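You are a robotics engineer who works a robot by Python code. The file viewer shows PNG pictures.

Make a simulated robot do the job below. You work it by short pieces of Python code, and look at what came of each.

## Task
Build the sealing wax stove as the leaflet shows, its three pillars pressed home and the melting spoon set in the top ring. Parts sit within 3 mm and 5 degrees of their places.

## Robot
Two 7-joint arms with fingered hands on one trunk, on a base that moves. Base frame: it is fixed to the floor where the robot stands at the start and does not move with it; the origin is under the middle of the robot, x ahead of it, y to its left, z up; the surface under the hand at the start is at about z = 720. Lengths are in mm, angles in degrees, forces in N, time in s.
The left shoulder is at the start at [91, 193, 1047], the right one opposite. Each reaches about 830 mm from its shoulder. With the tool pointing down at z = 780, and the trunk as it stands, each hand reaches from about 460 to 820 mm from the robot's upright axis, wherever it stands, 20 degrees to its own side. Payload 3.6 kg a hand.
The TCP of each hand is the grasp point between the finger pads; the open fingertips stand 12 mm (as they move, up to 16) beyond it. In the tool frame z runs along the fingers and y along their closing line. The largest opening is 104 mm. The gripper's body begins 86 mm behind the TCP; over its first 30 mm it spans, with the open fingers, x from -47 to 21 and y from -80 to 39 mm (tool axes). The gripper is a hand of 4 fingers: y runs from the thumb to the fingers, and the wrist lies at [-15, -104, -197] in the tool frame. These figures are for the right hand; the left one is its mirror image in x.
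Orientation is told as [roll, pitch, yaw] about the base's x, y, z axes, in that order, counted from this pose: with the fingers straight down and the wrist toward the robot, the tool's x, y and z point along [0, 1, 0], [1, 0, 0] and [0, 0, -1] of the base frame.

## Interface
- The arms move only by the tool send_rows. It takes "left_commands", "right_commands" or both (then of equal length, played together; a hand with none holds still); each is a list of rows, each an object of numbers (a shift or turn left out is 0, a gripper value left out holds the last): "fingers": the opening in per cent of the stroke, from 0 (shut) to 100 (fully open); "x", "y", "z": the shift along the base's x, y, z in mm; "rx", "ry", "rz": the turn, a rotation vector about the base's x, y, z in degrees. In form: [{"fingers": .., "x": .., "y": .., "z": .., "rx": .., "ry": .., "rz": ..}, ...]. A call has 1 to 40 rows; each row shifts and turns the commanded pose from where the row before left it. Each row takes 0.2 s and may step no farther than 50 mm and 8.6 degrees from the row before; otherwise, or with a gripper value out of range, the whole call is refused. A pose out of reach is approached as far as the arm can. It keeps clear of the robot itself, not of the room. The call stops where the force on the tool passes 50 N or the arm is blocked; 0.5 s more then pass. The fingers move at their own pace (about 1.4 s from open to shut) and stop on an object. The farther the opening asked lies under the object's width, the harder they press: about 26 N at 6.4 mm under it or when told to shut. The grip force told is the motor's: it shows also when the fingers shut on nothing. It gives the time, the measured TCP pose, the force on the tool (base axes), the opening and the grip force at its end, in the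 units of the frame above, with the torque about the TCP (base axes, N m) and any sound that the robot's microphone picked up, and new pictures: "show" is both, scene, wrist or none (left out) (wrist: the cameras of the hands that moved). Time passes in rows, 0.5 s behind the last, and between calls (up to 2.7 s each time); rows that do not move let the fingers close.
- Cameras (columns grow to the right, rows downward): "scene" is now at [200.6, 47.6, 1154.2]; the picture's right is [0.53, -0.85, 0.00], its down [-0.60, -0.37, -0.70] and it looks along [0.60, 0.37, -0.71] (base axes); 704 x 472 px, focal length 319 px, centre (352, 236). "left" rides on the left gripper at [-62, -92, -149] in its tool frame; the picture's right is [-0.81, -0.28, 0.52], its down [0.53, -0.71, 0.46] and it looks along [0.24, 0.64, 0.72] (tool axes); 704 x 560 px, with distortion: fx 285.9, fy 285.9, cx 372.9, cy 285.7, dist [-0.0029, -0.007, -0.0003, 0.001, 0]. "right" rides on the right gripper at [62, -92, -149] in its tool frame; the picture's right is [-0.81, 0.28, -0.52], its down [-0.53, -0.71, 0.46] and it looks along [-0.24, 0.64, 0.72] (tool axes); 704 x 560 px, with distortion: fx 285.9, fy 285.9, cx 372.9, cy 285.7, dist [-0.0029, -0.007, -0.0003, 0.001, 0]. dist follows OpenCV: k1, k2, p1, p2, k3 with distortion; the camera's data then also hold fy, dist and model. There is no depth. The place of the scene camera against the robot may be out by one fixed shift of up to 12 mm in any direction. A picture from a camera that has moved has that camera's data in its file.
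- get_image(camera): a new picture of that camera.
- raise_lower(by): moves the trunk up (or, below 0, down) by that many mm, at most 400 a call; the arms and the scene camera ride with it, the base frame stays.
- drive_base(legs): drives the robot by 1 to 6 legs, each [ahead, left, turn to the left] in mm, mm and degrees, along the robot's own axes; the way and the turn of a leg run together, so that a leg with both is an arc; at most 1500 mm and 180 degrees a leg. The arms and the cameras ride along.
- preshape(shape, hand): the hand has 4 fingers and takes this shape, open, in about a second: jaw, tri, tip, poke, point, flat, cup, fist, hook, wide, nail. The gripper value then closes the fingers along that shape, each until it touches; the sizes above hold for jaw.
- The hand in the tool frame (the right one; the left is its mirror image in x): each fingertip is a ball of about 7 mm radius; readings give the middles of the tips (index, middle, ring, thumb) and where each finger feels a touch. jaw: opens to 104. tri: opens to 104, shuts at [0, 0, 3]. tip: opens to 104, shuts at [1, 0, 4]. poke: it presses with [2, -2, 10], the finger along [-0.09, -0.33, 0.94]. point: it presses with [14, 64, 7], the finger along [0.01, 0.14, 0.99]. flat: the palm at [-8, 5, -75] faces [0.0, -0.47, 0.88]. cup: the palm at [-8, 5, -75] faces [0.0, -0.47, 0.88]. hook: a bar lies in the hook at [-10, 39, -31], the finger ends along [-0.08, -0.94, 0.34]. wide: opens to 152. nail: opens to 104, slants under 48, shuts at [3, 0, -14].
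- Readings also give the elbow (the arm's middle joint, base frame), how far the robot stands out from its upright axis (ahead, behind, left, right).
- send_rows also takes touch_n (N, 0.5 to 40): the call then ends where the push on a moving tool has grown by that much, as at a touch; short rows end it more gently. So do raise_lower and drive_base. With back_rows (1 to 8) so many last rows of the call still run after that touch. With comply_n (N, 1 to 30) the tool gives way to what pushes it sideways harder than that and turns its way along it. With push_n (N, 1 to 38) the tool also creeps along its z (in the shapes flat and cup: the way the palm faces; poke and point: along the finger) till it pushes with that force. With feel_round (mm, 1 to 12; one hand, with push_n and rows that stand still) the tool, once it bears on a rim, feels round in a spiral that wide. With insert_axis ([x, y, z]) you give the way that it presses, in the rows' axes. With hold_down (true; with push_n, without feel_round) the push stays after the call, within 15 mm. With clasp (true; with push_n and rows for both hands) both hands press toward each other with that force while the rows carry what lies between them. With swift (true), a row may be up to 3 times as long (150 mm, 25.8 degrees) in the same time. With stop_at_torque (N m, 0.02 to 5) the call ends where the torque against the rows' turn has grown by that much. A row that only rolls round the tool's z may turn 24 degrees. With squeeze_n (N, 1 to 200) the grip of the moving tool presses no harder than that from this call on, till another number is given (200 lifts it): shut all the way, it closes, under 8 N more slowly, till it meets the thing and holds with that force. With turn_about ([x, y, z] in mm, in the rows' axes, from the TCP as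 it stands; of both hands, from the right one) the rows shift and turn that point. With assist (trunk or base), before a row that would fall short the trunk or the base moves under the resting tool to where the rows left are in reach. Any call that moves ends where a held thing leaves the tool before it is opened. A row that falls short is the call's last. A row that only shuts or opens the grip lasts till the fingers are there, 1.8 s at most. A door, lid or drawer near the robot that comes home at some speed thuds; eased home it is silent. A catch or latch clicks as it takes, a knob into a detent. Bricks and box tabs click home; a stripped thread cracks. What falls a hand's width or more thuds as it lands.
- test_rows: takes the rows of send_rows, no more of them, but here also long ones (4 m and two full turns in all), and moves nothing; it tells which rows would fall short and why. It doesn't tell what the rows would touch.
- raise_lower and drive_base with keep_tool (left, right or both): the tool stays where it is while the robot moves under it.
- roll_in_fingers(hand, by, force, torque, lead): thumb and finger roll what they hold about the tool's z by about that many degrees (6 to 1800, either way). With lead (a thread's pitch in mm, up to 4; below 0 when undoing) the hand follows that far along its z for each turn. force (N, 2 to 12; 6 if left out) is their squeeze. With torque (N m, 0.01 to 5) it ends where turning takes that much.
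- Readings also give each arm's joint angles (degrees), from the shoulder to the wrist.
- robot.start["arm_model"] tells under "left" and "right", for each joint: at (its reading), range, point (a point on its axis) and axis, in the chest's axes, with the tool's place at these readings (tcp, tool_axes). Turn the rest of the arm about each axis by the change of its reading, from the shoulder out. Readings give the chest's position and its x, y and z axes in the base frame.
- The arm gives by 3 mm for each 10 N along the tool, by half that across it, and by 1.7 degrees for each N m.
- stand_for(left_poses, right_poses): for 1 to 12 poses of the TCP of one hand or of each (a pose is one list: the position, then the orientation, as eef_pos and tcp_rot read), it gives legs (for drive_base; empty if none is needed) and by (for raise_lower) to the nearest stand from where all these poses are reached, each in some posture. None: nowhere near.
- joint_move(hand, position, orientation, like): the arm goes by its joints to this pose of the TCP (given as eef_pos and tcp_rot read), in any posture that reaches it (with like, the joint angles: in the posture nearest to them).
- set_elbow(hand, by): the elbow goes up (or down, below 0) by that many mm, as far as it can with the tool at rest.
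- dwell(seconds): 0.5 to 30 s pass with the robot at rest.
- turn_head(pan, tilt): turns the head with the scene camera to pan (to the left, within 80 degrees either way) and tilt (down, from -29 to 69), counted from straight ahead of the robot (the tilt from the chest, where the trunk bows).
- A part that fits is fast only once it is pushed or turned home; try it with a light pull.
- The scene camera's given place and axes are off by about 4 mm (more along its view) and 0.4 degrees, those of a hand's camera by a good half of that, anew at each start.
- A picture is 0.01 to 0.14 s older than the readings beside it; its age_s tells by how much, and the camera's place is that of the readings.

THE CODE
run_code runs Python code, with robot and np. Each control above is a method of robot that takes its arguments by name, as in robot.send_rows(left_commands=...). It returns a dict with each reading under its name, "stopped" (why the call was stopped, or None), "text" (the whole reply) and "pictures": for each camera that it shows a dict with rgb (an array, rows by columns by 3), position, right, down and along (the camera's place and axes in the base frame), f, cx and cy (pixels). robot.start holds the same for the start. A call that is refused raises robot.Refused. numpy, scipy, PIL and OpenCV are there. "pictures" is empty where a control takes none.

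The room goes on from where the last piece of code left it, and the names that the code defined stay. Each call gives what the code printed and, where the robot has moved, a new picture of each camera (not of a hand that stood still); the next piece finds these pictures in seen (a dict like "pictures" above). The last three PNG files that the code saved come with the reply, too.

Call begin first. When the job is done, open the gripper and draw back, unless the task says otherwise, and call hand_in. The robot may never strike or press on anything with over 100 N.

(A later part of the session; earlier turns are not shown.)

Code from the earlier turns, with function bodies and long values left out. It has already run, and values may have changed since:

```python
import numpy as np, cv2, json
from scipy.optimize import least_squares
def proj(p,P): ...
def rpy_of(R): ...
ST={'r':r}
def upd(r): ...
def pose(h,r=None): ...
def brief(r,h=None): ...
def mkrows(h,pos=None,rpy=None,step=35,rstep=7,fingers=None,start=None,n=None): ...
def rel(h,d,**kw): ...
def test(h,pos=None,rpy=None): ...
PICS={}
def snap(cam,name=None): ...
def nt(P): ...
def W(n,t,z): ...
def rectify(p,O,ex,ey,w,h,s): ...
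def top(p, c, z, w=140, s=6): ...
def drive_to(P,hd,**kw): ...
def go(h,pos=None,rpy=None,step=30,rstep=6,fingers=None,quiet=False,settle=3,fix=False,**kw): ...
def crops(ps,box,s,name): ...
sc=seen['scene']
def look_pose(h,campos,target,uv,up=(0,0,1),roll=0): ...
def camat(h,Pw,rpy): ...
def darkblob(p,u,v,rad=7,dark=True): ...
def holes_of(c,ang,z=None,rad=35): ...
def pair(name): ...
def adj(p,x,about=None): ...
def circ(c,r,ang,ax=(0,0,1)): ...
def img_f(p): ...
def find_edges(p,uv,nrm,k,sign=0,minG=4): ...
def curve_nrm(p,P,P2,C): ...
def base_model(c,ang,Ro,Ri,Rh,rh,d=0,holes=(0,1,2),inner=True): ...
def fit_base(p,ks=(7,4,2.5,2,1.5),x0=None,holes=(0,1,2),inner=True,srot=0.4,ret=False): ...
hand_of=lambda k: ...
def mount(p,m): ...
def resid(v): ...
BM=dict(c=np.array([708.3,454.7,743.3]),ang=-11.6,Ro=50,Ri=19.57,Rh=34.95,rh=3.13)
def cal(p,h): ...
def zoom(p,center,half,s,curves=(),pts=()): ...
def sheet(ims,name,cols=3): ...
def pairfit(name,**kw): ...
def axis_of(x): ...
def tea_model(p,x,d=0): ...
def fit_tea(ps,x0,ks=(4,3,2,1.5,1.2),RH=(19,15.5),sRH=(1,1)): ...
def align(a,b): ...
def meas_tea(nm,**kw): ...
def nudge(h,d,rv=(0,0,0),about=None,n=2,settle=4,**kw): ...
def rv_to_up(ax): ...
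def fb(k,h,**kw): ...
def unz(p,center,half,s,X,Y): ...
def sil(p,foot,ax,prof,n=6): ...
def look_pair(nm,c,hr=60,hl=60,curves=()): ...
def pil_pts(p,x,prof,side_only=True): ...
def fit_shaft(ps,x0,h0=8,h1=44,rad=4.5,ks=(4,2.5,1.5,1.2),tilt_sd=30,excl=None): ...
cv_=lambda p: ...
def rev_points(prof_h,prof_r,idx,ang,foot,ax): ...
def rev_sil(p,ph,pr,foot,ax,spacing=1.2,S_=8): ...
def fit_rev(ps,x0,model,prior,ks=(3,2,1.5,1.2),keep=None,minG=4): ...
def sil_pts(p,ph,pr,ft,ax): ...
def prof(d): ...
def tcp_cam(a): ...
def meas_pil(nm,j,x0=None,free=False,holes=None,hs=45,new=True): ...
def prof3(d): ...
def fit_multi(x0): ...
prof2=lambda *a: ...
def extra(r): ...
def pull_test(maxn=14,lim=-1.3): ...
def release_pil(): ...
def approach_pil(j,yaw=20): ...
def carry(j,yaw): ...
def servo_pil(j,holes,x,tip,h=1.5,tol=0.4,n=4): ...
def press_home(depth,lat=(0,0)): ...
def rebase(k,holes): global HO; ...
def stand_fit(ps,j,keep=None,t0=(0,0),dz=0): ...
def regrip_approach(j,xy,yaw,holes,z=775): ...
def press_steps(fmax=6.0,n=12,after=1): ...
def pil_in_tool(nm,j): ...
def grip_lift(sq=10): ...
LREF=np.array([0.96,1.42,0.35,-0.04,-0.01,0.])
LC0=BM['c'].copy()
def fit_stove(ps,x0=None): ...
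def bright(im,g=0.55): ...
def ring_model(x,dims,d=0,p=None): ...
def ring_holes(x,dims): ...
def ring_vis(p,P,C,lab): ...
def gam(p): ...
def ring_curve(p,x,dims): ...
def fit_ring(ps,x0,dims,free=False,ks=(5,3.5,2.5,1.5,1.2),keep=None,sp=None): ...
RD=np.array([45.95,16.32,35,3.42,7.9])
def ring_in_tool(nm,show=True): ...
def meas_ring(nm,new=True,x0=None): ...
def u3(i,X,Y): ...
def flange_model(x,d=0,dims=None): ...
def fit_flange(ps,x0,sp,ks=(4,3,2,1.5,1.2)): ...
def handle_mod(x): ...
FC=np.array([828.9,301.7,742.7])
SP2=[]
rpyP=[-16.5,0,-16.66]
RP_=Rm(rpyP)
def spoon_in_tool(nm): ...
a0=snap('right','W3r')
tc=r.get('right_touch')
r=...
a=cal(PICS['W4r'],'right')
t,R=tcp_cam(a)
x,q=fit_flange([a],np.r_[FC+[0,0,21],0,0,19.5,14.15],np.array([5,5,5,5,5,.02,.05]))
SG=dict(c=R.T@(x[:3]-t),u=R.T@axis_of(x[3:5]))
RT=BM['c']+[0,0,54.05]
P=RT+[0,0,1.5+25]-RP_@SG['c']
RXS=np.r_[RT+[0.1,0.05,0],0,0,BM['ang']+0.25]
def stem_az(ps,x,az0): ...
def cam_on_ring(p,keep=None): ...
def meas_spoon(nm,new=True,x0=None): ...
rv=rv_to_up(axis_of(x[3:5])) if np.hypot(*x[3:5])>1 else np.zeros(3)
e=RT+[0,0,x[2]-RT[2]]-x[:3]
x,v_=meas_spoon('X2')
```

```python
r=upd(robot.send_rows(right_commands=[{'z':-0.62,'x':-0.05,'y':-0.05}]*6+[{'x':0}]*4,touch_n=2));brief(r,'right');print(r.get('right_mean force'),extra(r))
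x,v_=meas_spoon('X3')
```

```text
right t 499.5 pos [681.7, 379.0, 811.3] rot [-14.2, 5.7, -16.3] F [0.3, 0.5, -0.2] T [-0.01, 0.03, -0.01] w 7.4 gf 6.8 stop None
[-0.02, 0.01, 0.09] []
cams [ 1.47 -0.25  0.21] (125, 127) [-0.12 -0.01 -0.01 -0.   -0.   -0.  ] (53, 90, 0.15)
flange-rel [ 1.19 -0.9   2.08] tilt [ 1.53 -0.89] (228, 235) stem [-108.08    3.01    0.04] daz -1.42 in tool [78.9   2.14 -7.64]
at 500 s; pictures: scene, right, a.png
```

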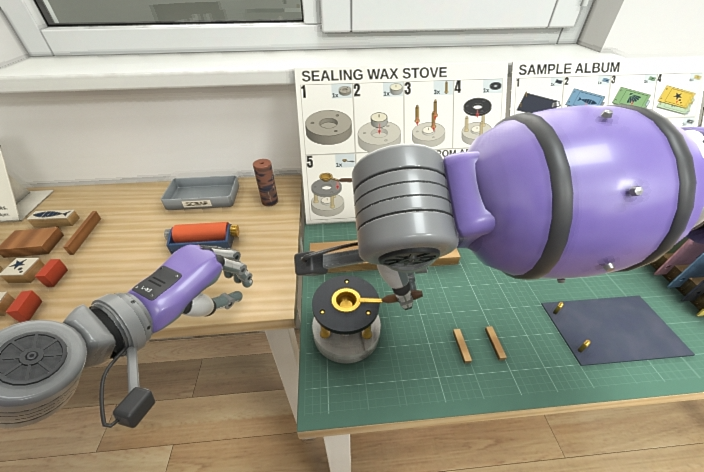

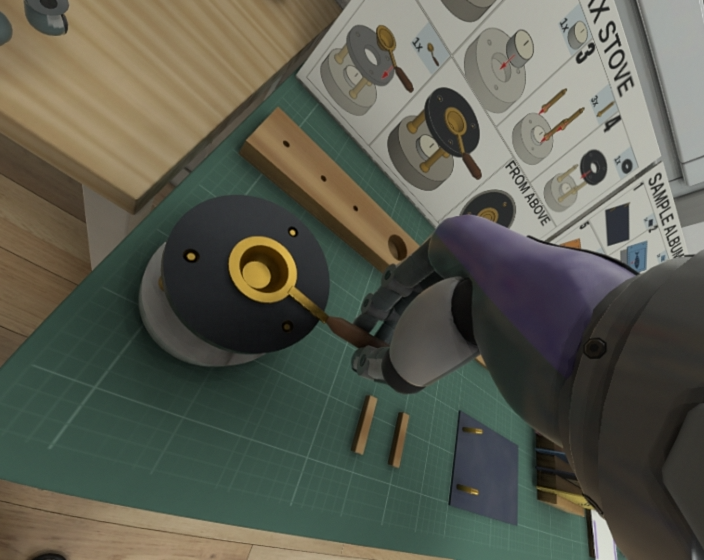

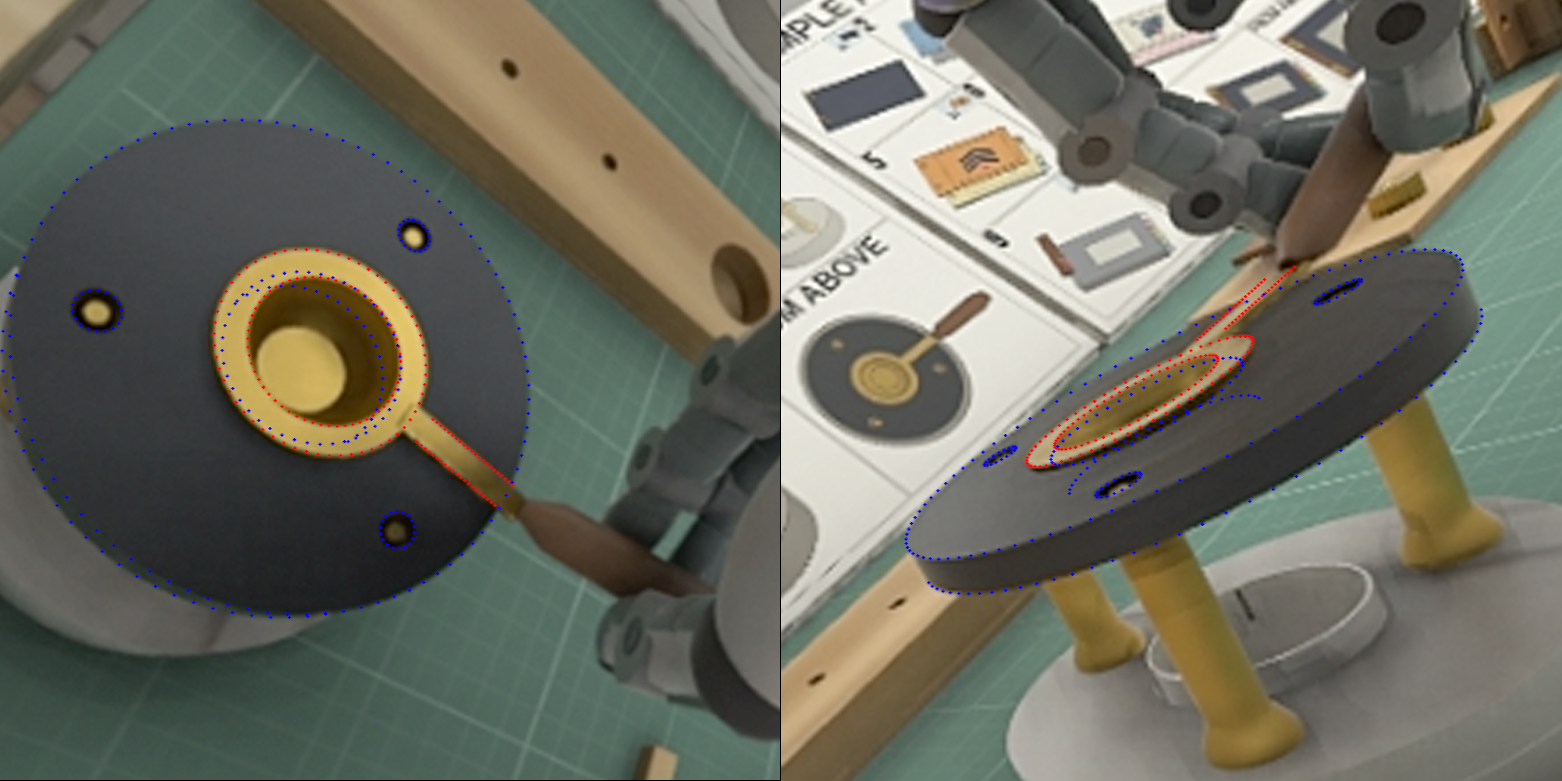

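```python
nudge('right',[-1.1,0.9,0.0],rv_to_up(axis_of(x[3:5]))*0.8+[0,0,1.3],about=x[:3],n=3,touch_n=2)
x,v_=meas_spoon('X4')
```

```text
right t 501.6 pos [681.8, 380.6, 810.8] rot [-14.6, 4.4, -15.0] F [0.2, -0.4, 0.2] T [-0.03, 0.0, -0.04] w 6.4 gf 6.8 stop None
cams [-0.   -0.21 -1.55] (69, 82) [-0.15  0.06  0.02 -0.    0.   -0.  ] (53, 90, 0.16)
flange-rel [-0.7  -0.63  1.53] tilt [ 0.02 -0.39] (232, 238) stem [-106.42    2.94    0.04] daz 0.24 in tool [78.76  0.83 -8.71]
at 502 s; pictures: scene, a.png
```

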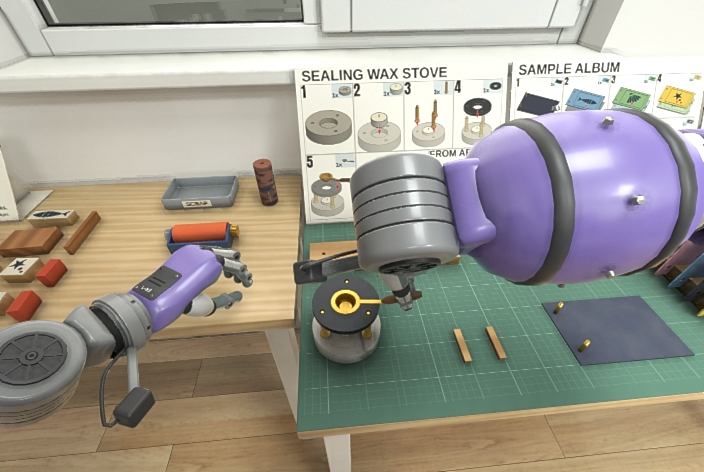

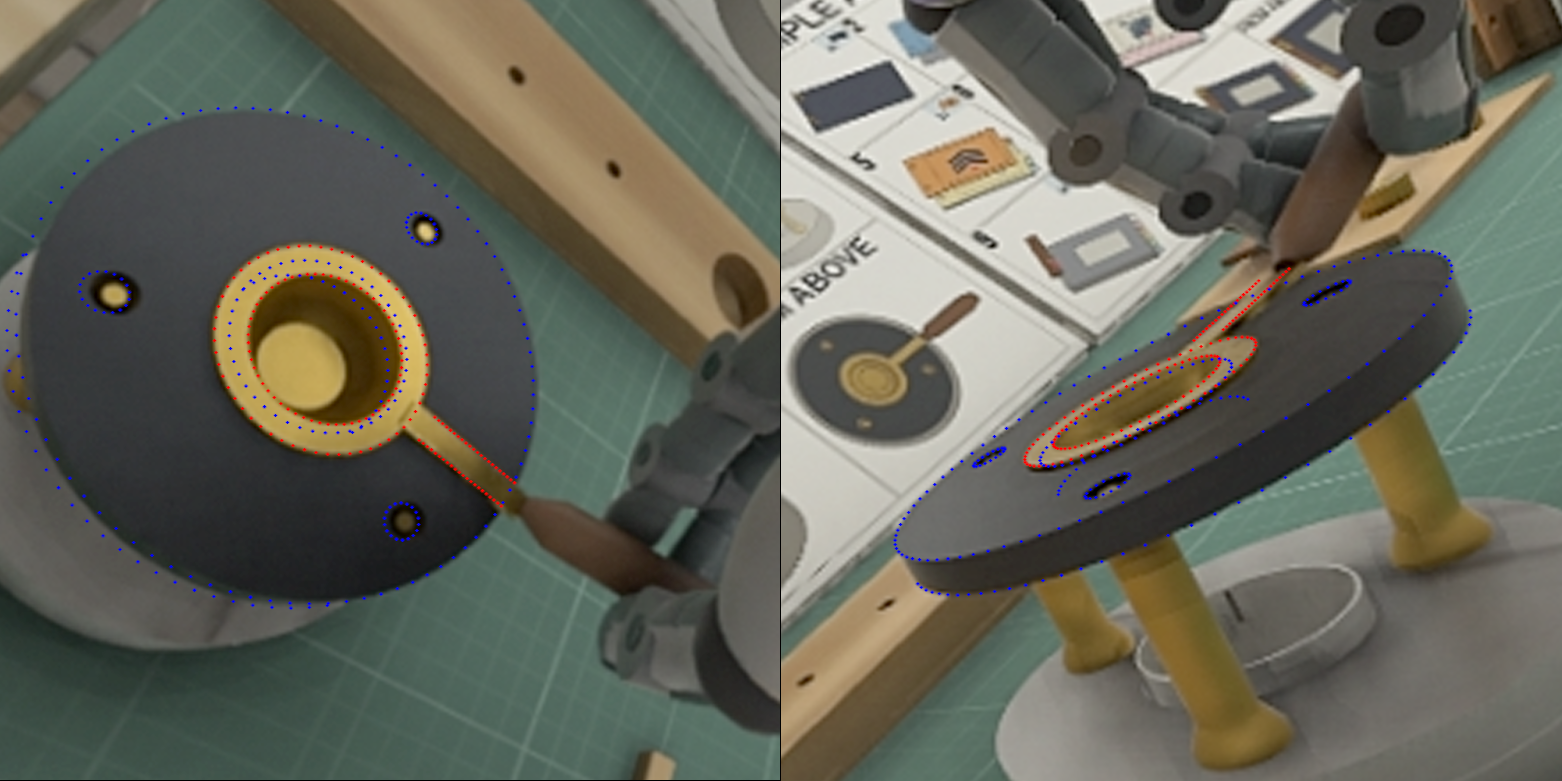

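```python
r=upd(robot.send_rows(right_commands=[{'fingers':16},{'x':0},{'fingers':30},{'x':0},{'x':0}]));brief(r,'right');print(extra(r),r.get('right_touch'))
R=pose('right')[1]
nudge('right',-R[:,2]*35,n=7);print(extra(ST['r']))
def cam_on_ring(p,keep=None):
    x,sd,q=fit_ring([p],RXS,RD,sp=[3,3,3,.05,.05,.1],ks=(7,5,3,2,1.5,1.2),keep=keep);return adj(p,np.r_[RXS[:3]-x[:3],0,0,0]),RXS[:3]-x[:3],q
x,v_=meas_spoon('X5',x0=np.r_[RT+[0,0,1.5],0,0])
```

```text
right t 504.5 pos [681.7, 380.6, 810.8] rot [-14.6, 4.4, -15.0] F [0.9, -0.2, 0.7] T [0.0, -0.01, 0.0] w 30.2 gf 0.0 stop None
[] None
right t 506.8 pos [687.2, 387.2, 843.7] rot [-14.6, 4.5, -15.0] F [-0.1, -0.3, 0.0] T [0.01, 0.0, 0.04] w 30.2 gf 0.1 stop None
[]
cams [-0.66 -1.06  0.85] (124, 125) [-0.14 -0.06 -0.01 -0.   -0.   -0.  ] (55, 90, 0.15)
flange-rel [-1.31  0.56  1.48] tilt [-0.03  0.03] (236, 237) stem [-106.05    3.04    0.01] daz 0.6 in tool [79.31 -0.36 26.45]
at 507 s; pictures: scene, right, a.png
```

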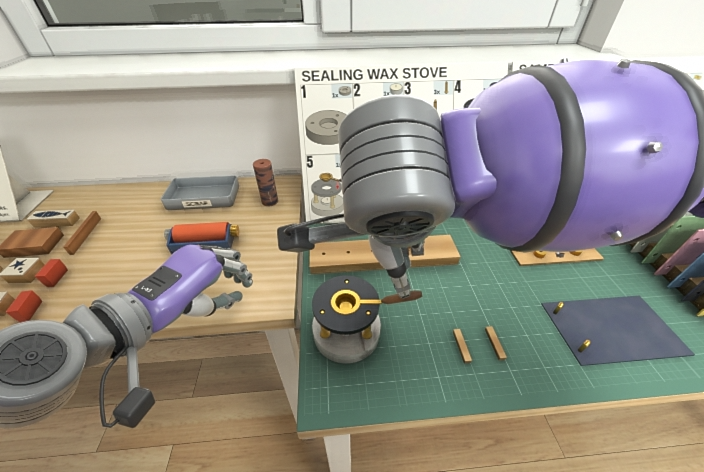

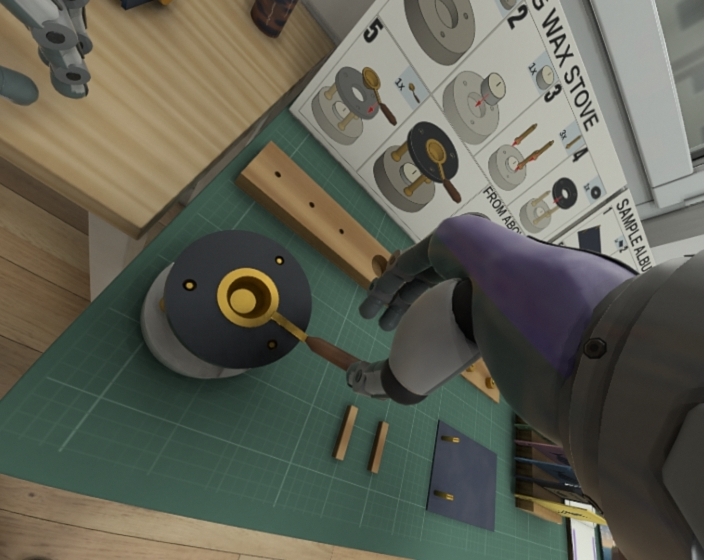

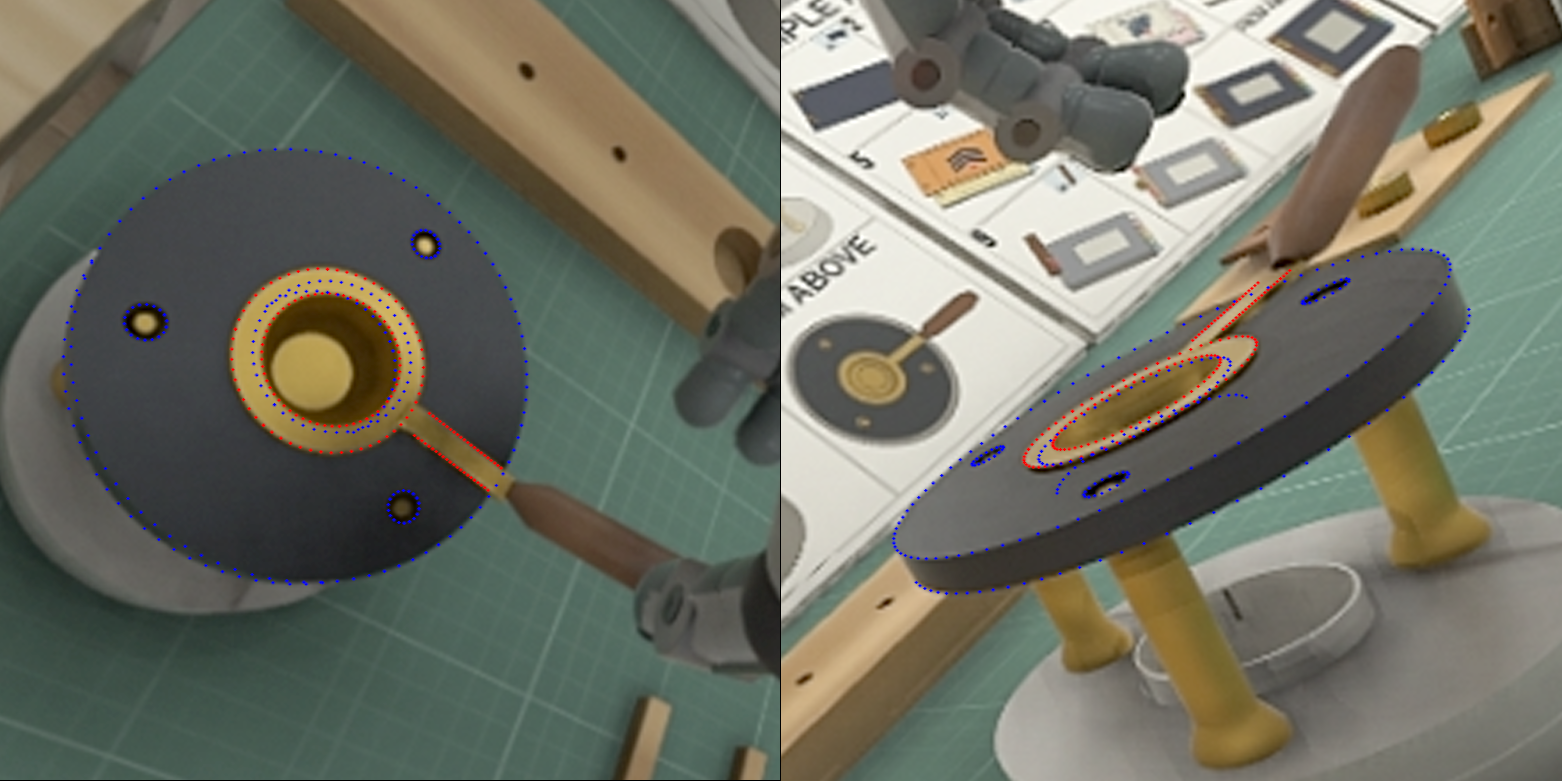

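```python
rel('right',[0,0,40],step=10,quiet=True)
go('right',[690,350,900],[0,10,-10],step=15,quiet=True);print(extra(ST['r']))
r=upd(robot.dwell(seconds=3));print(extra(r))
x,v_=meas_spoon('Y0',x0=np.r_[RT+[0,0,1.5],0,0])
a,_,_=cam_on_ring(cal(PICS['Y0r'],'right'),keep=lambda ip,p,P,uv,lab:(lab!=1)&(lab!=3))
b=fit_base(adj(cal(PICS['Y0l'],'left'),LREF,LC0),ks=(3,2,1.5),srot=0.03,holes=(),inner=False)
xr,sd,q=fit_ring([b],RXS,RD,keep=lambda ip,p,P,uv,lab:(lab!=1)&(lab!=3),ks=(3,2,1.5));print('ring',xr[:3]-BM['c'],xr[3:5],xr[5]-BM['ang'],q)
sheet([top(a,RT[:2]+[0,-25],RT[2],w=200,s=3.6),zoom(b,RT-[0,10,25],130,2.77)],'b.png',2)
go('right',W(560,300,930),[0,0,0],step=20,fingers=100)
rel('left',[-20,30,90],step=15,quiet=True)
go('left',W(560,860,930),[0,-10,-20],step=20,fingers=100)
r=upd(robot.dwell(seconds=2));print(extra(r))
f=snap('scene','Fin');crops([sc,f],(150,150,704,440),1.6,'c.png')
```

```text
[]
[]
cams [-1.43  0.05 -0.02] (92, 96) [-0.17  0.07  0.01 -0.   -0.    0.  ] (71, 90, 0.13)
flange-rel [-1.34  0.63  1.51] tilt [-0.04  0.03] (235, 236) stem [-105.94    3.14    0.03] daz 0.71 in tool [103.91  13.11 102.5 ]
ring [ 0.25 -0.12 54.04] [-0.07  0.07] 0.03425627281188781 (155, 171)
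right t 516.1 pos [603.2, 199.0, 930.9] rot [-0.1, 0.0, -0.1] F [0.1, 0.6, 0.1] T [-0.01, 0.01, -0.02] w 98.2 gf 0.1 stop None
left t 520.5 pos [701.5, 750.5, 930.7] rot [0.0, -10.0, -19.9] F [-0.4, -0.8, -0.1] T [-0.03, -0.01, 0.01] w 102.7 gf 0.0 stop None
[]
at 523 s; pictures: scene, right, left, a.png, b.png, c.png
```

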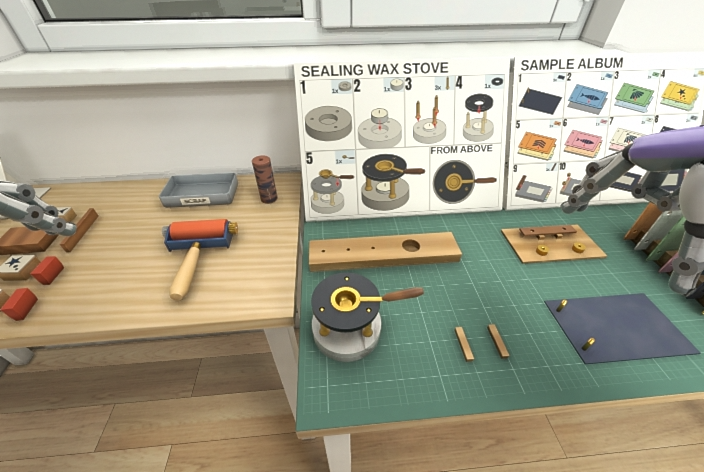

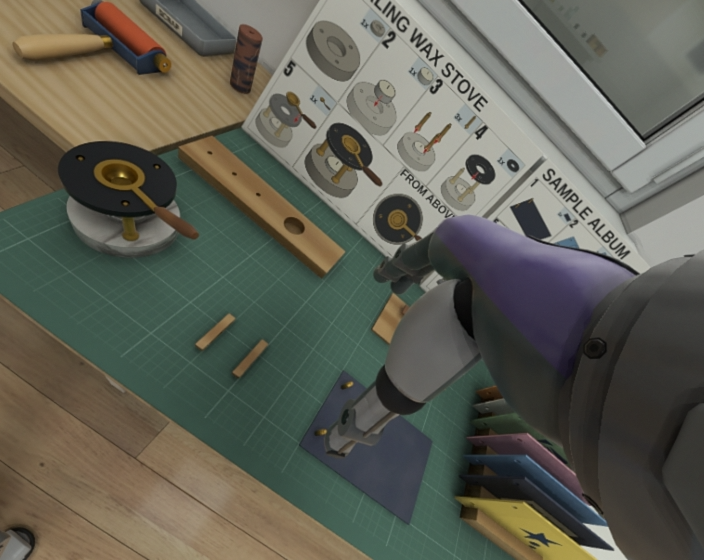

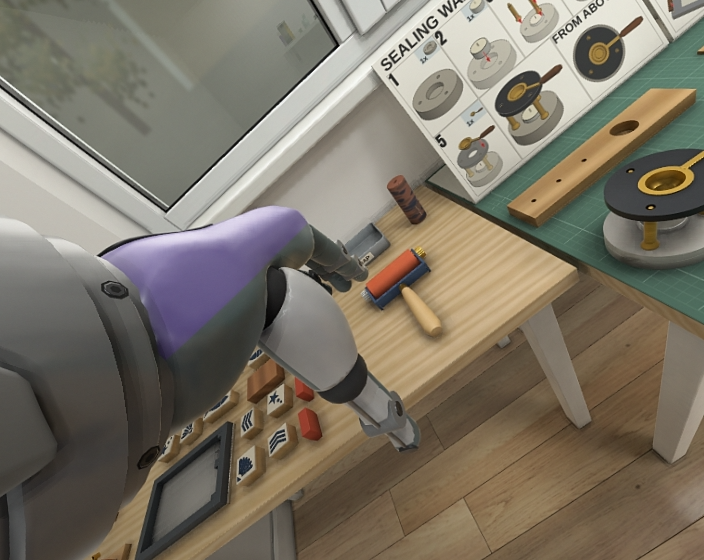

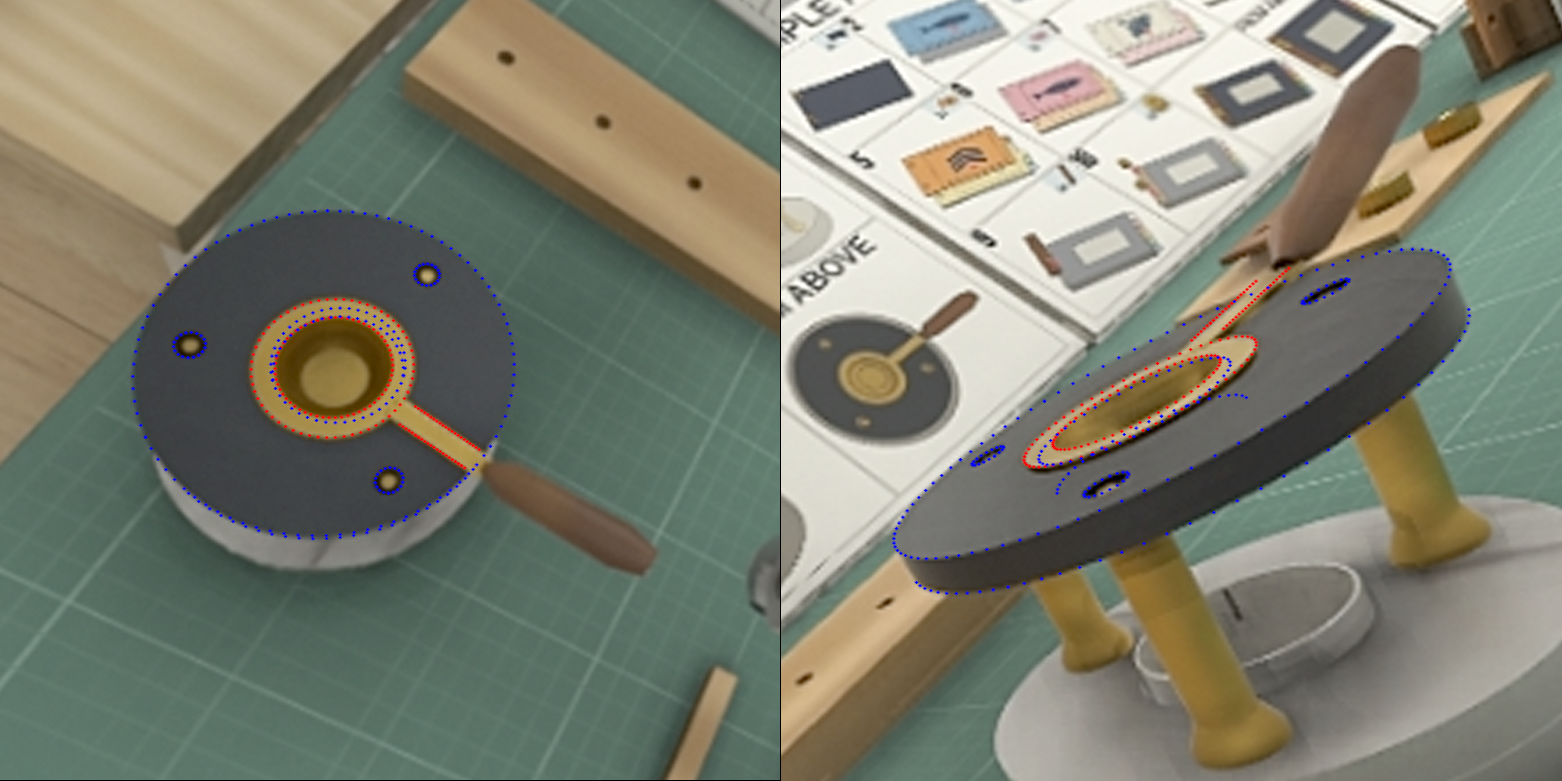

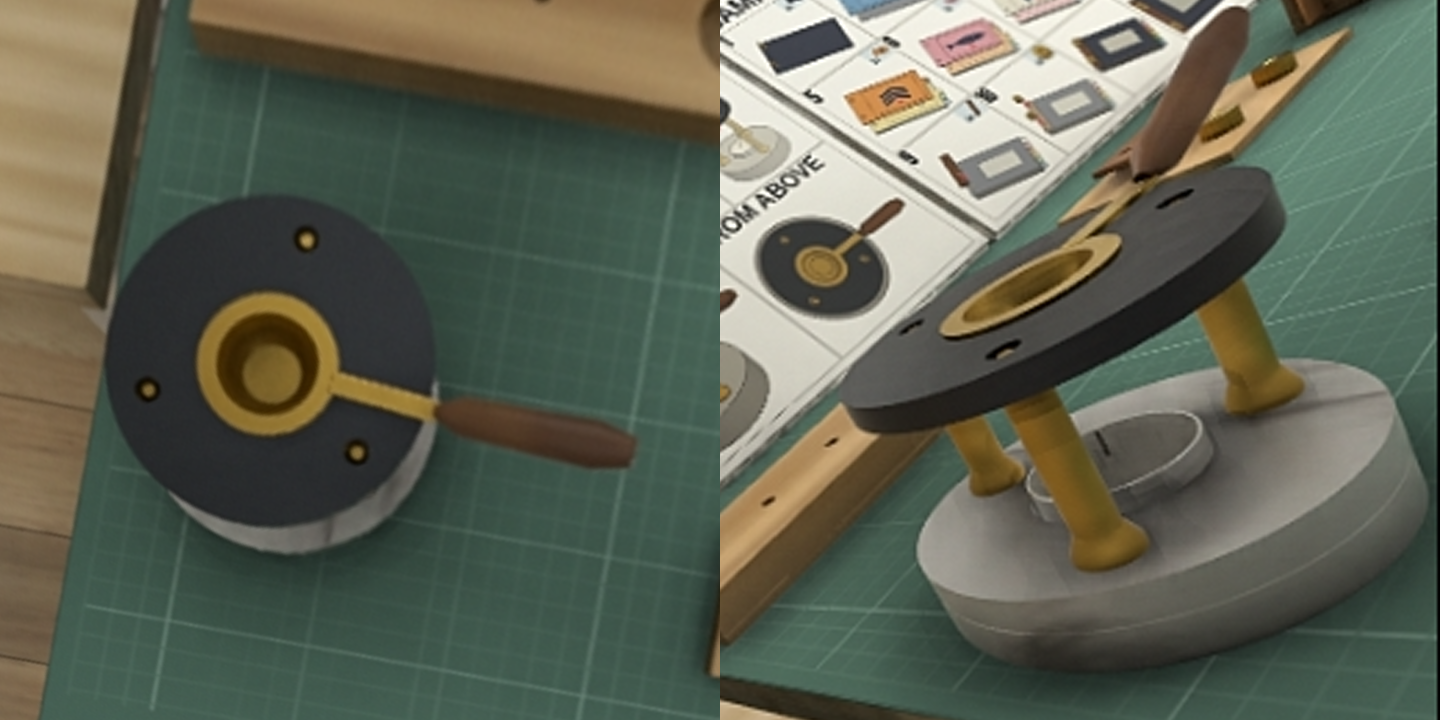

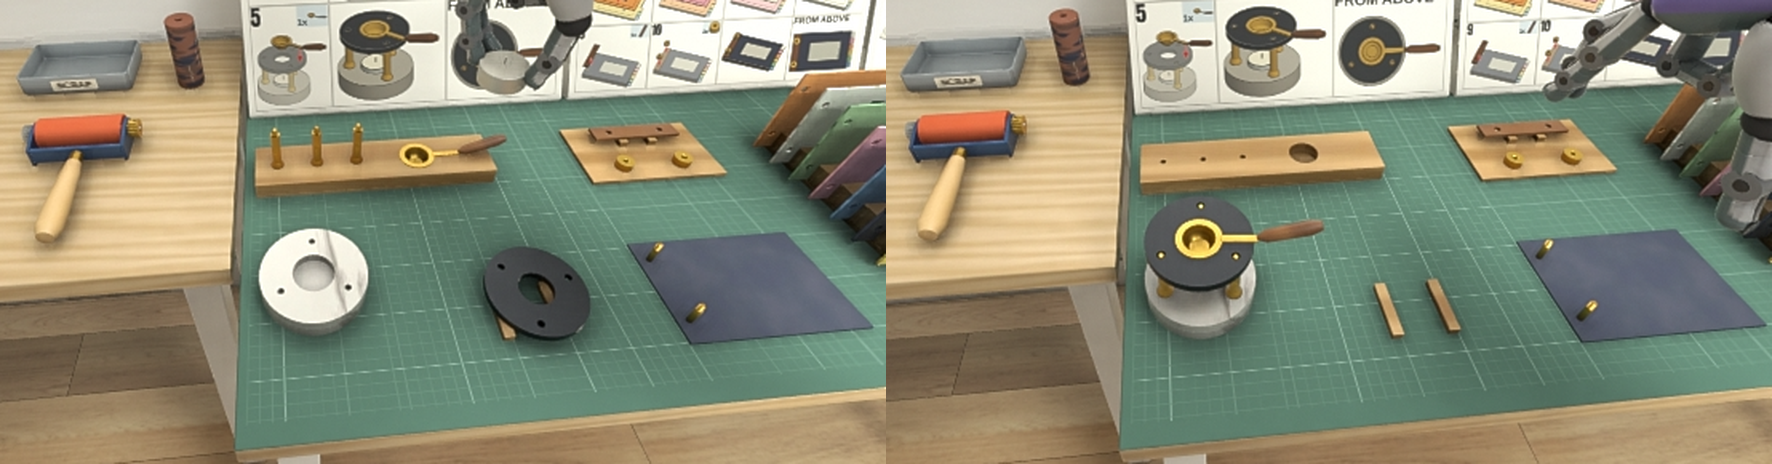

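Request:
hand_in()

```text
Handed in.
```

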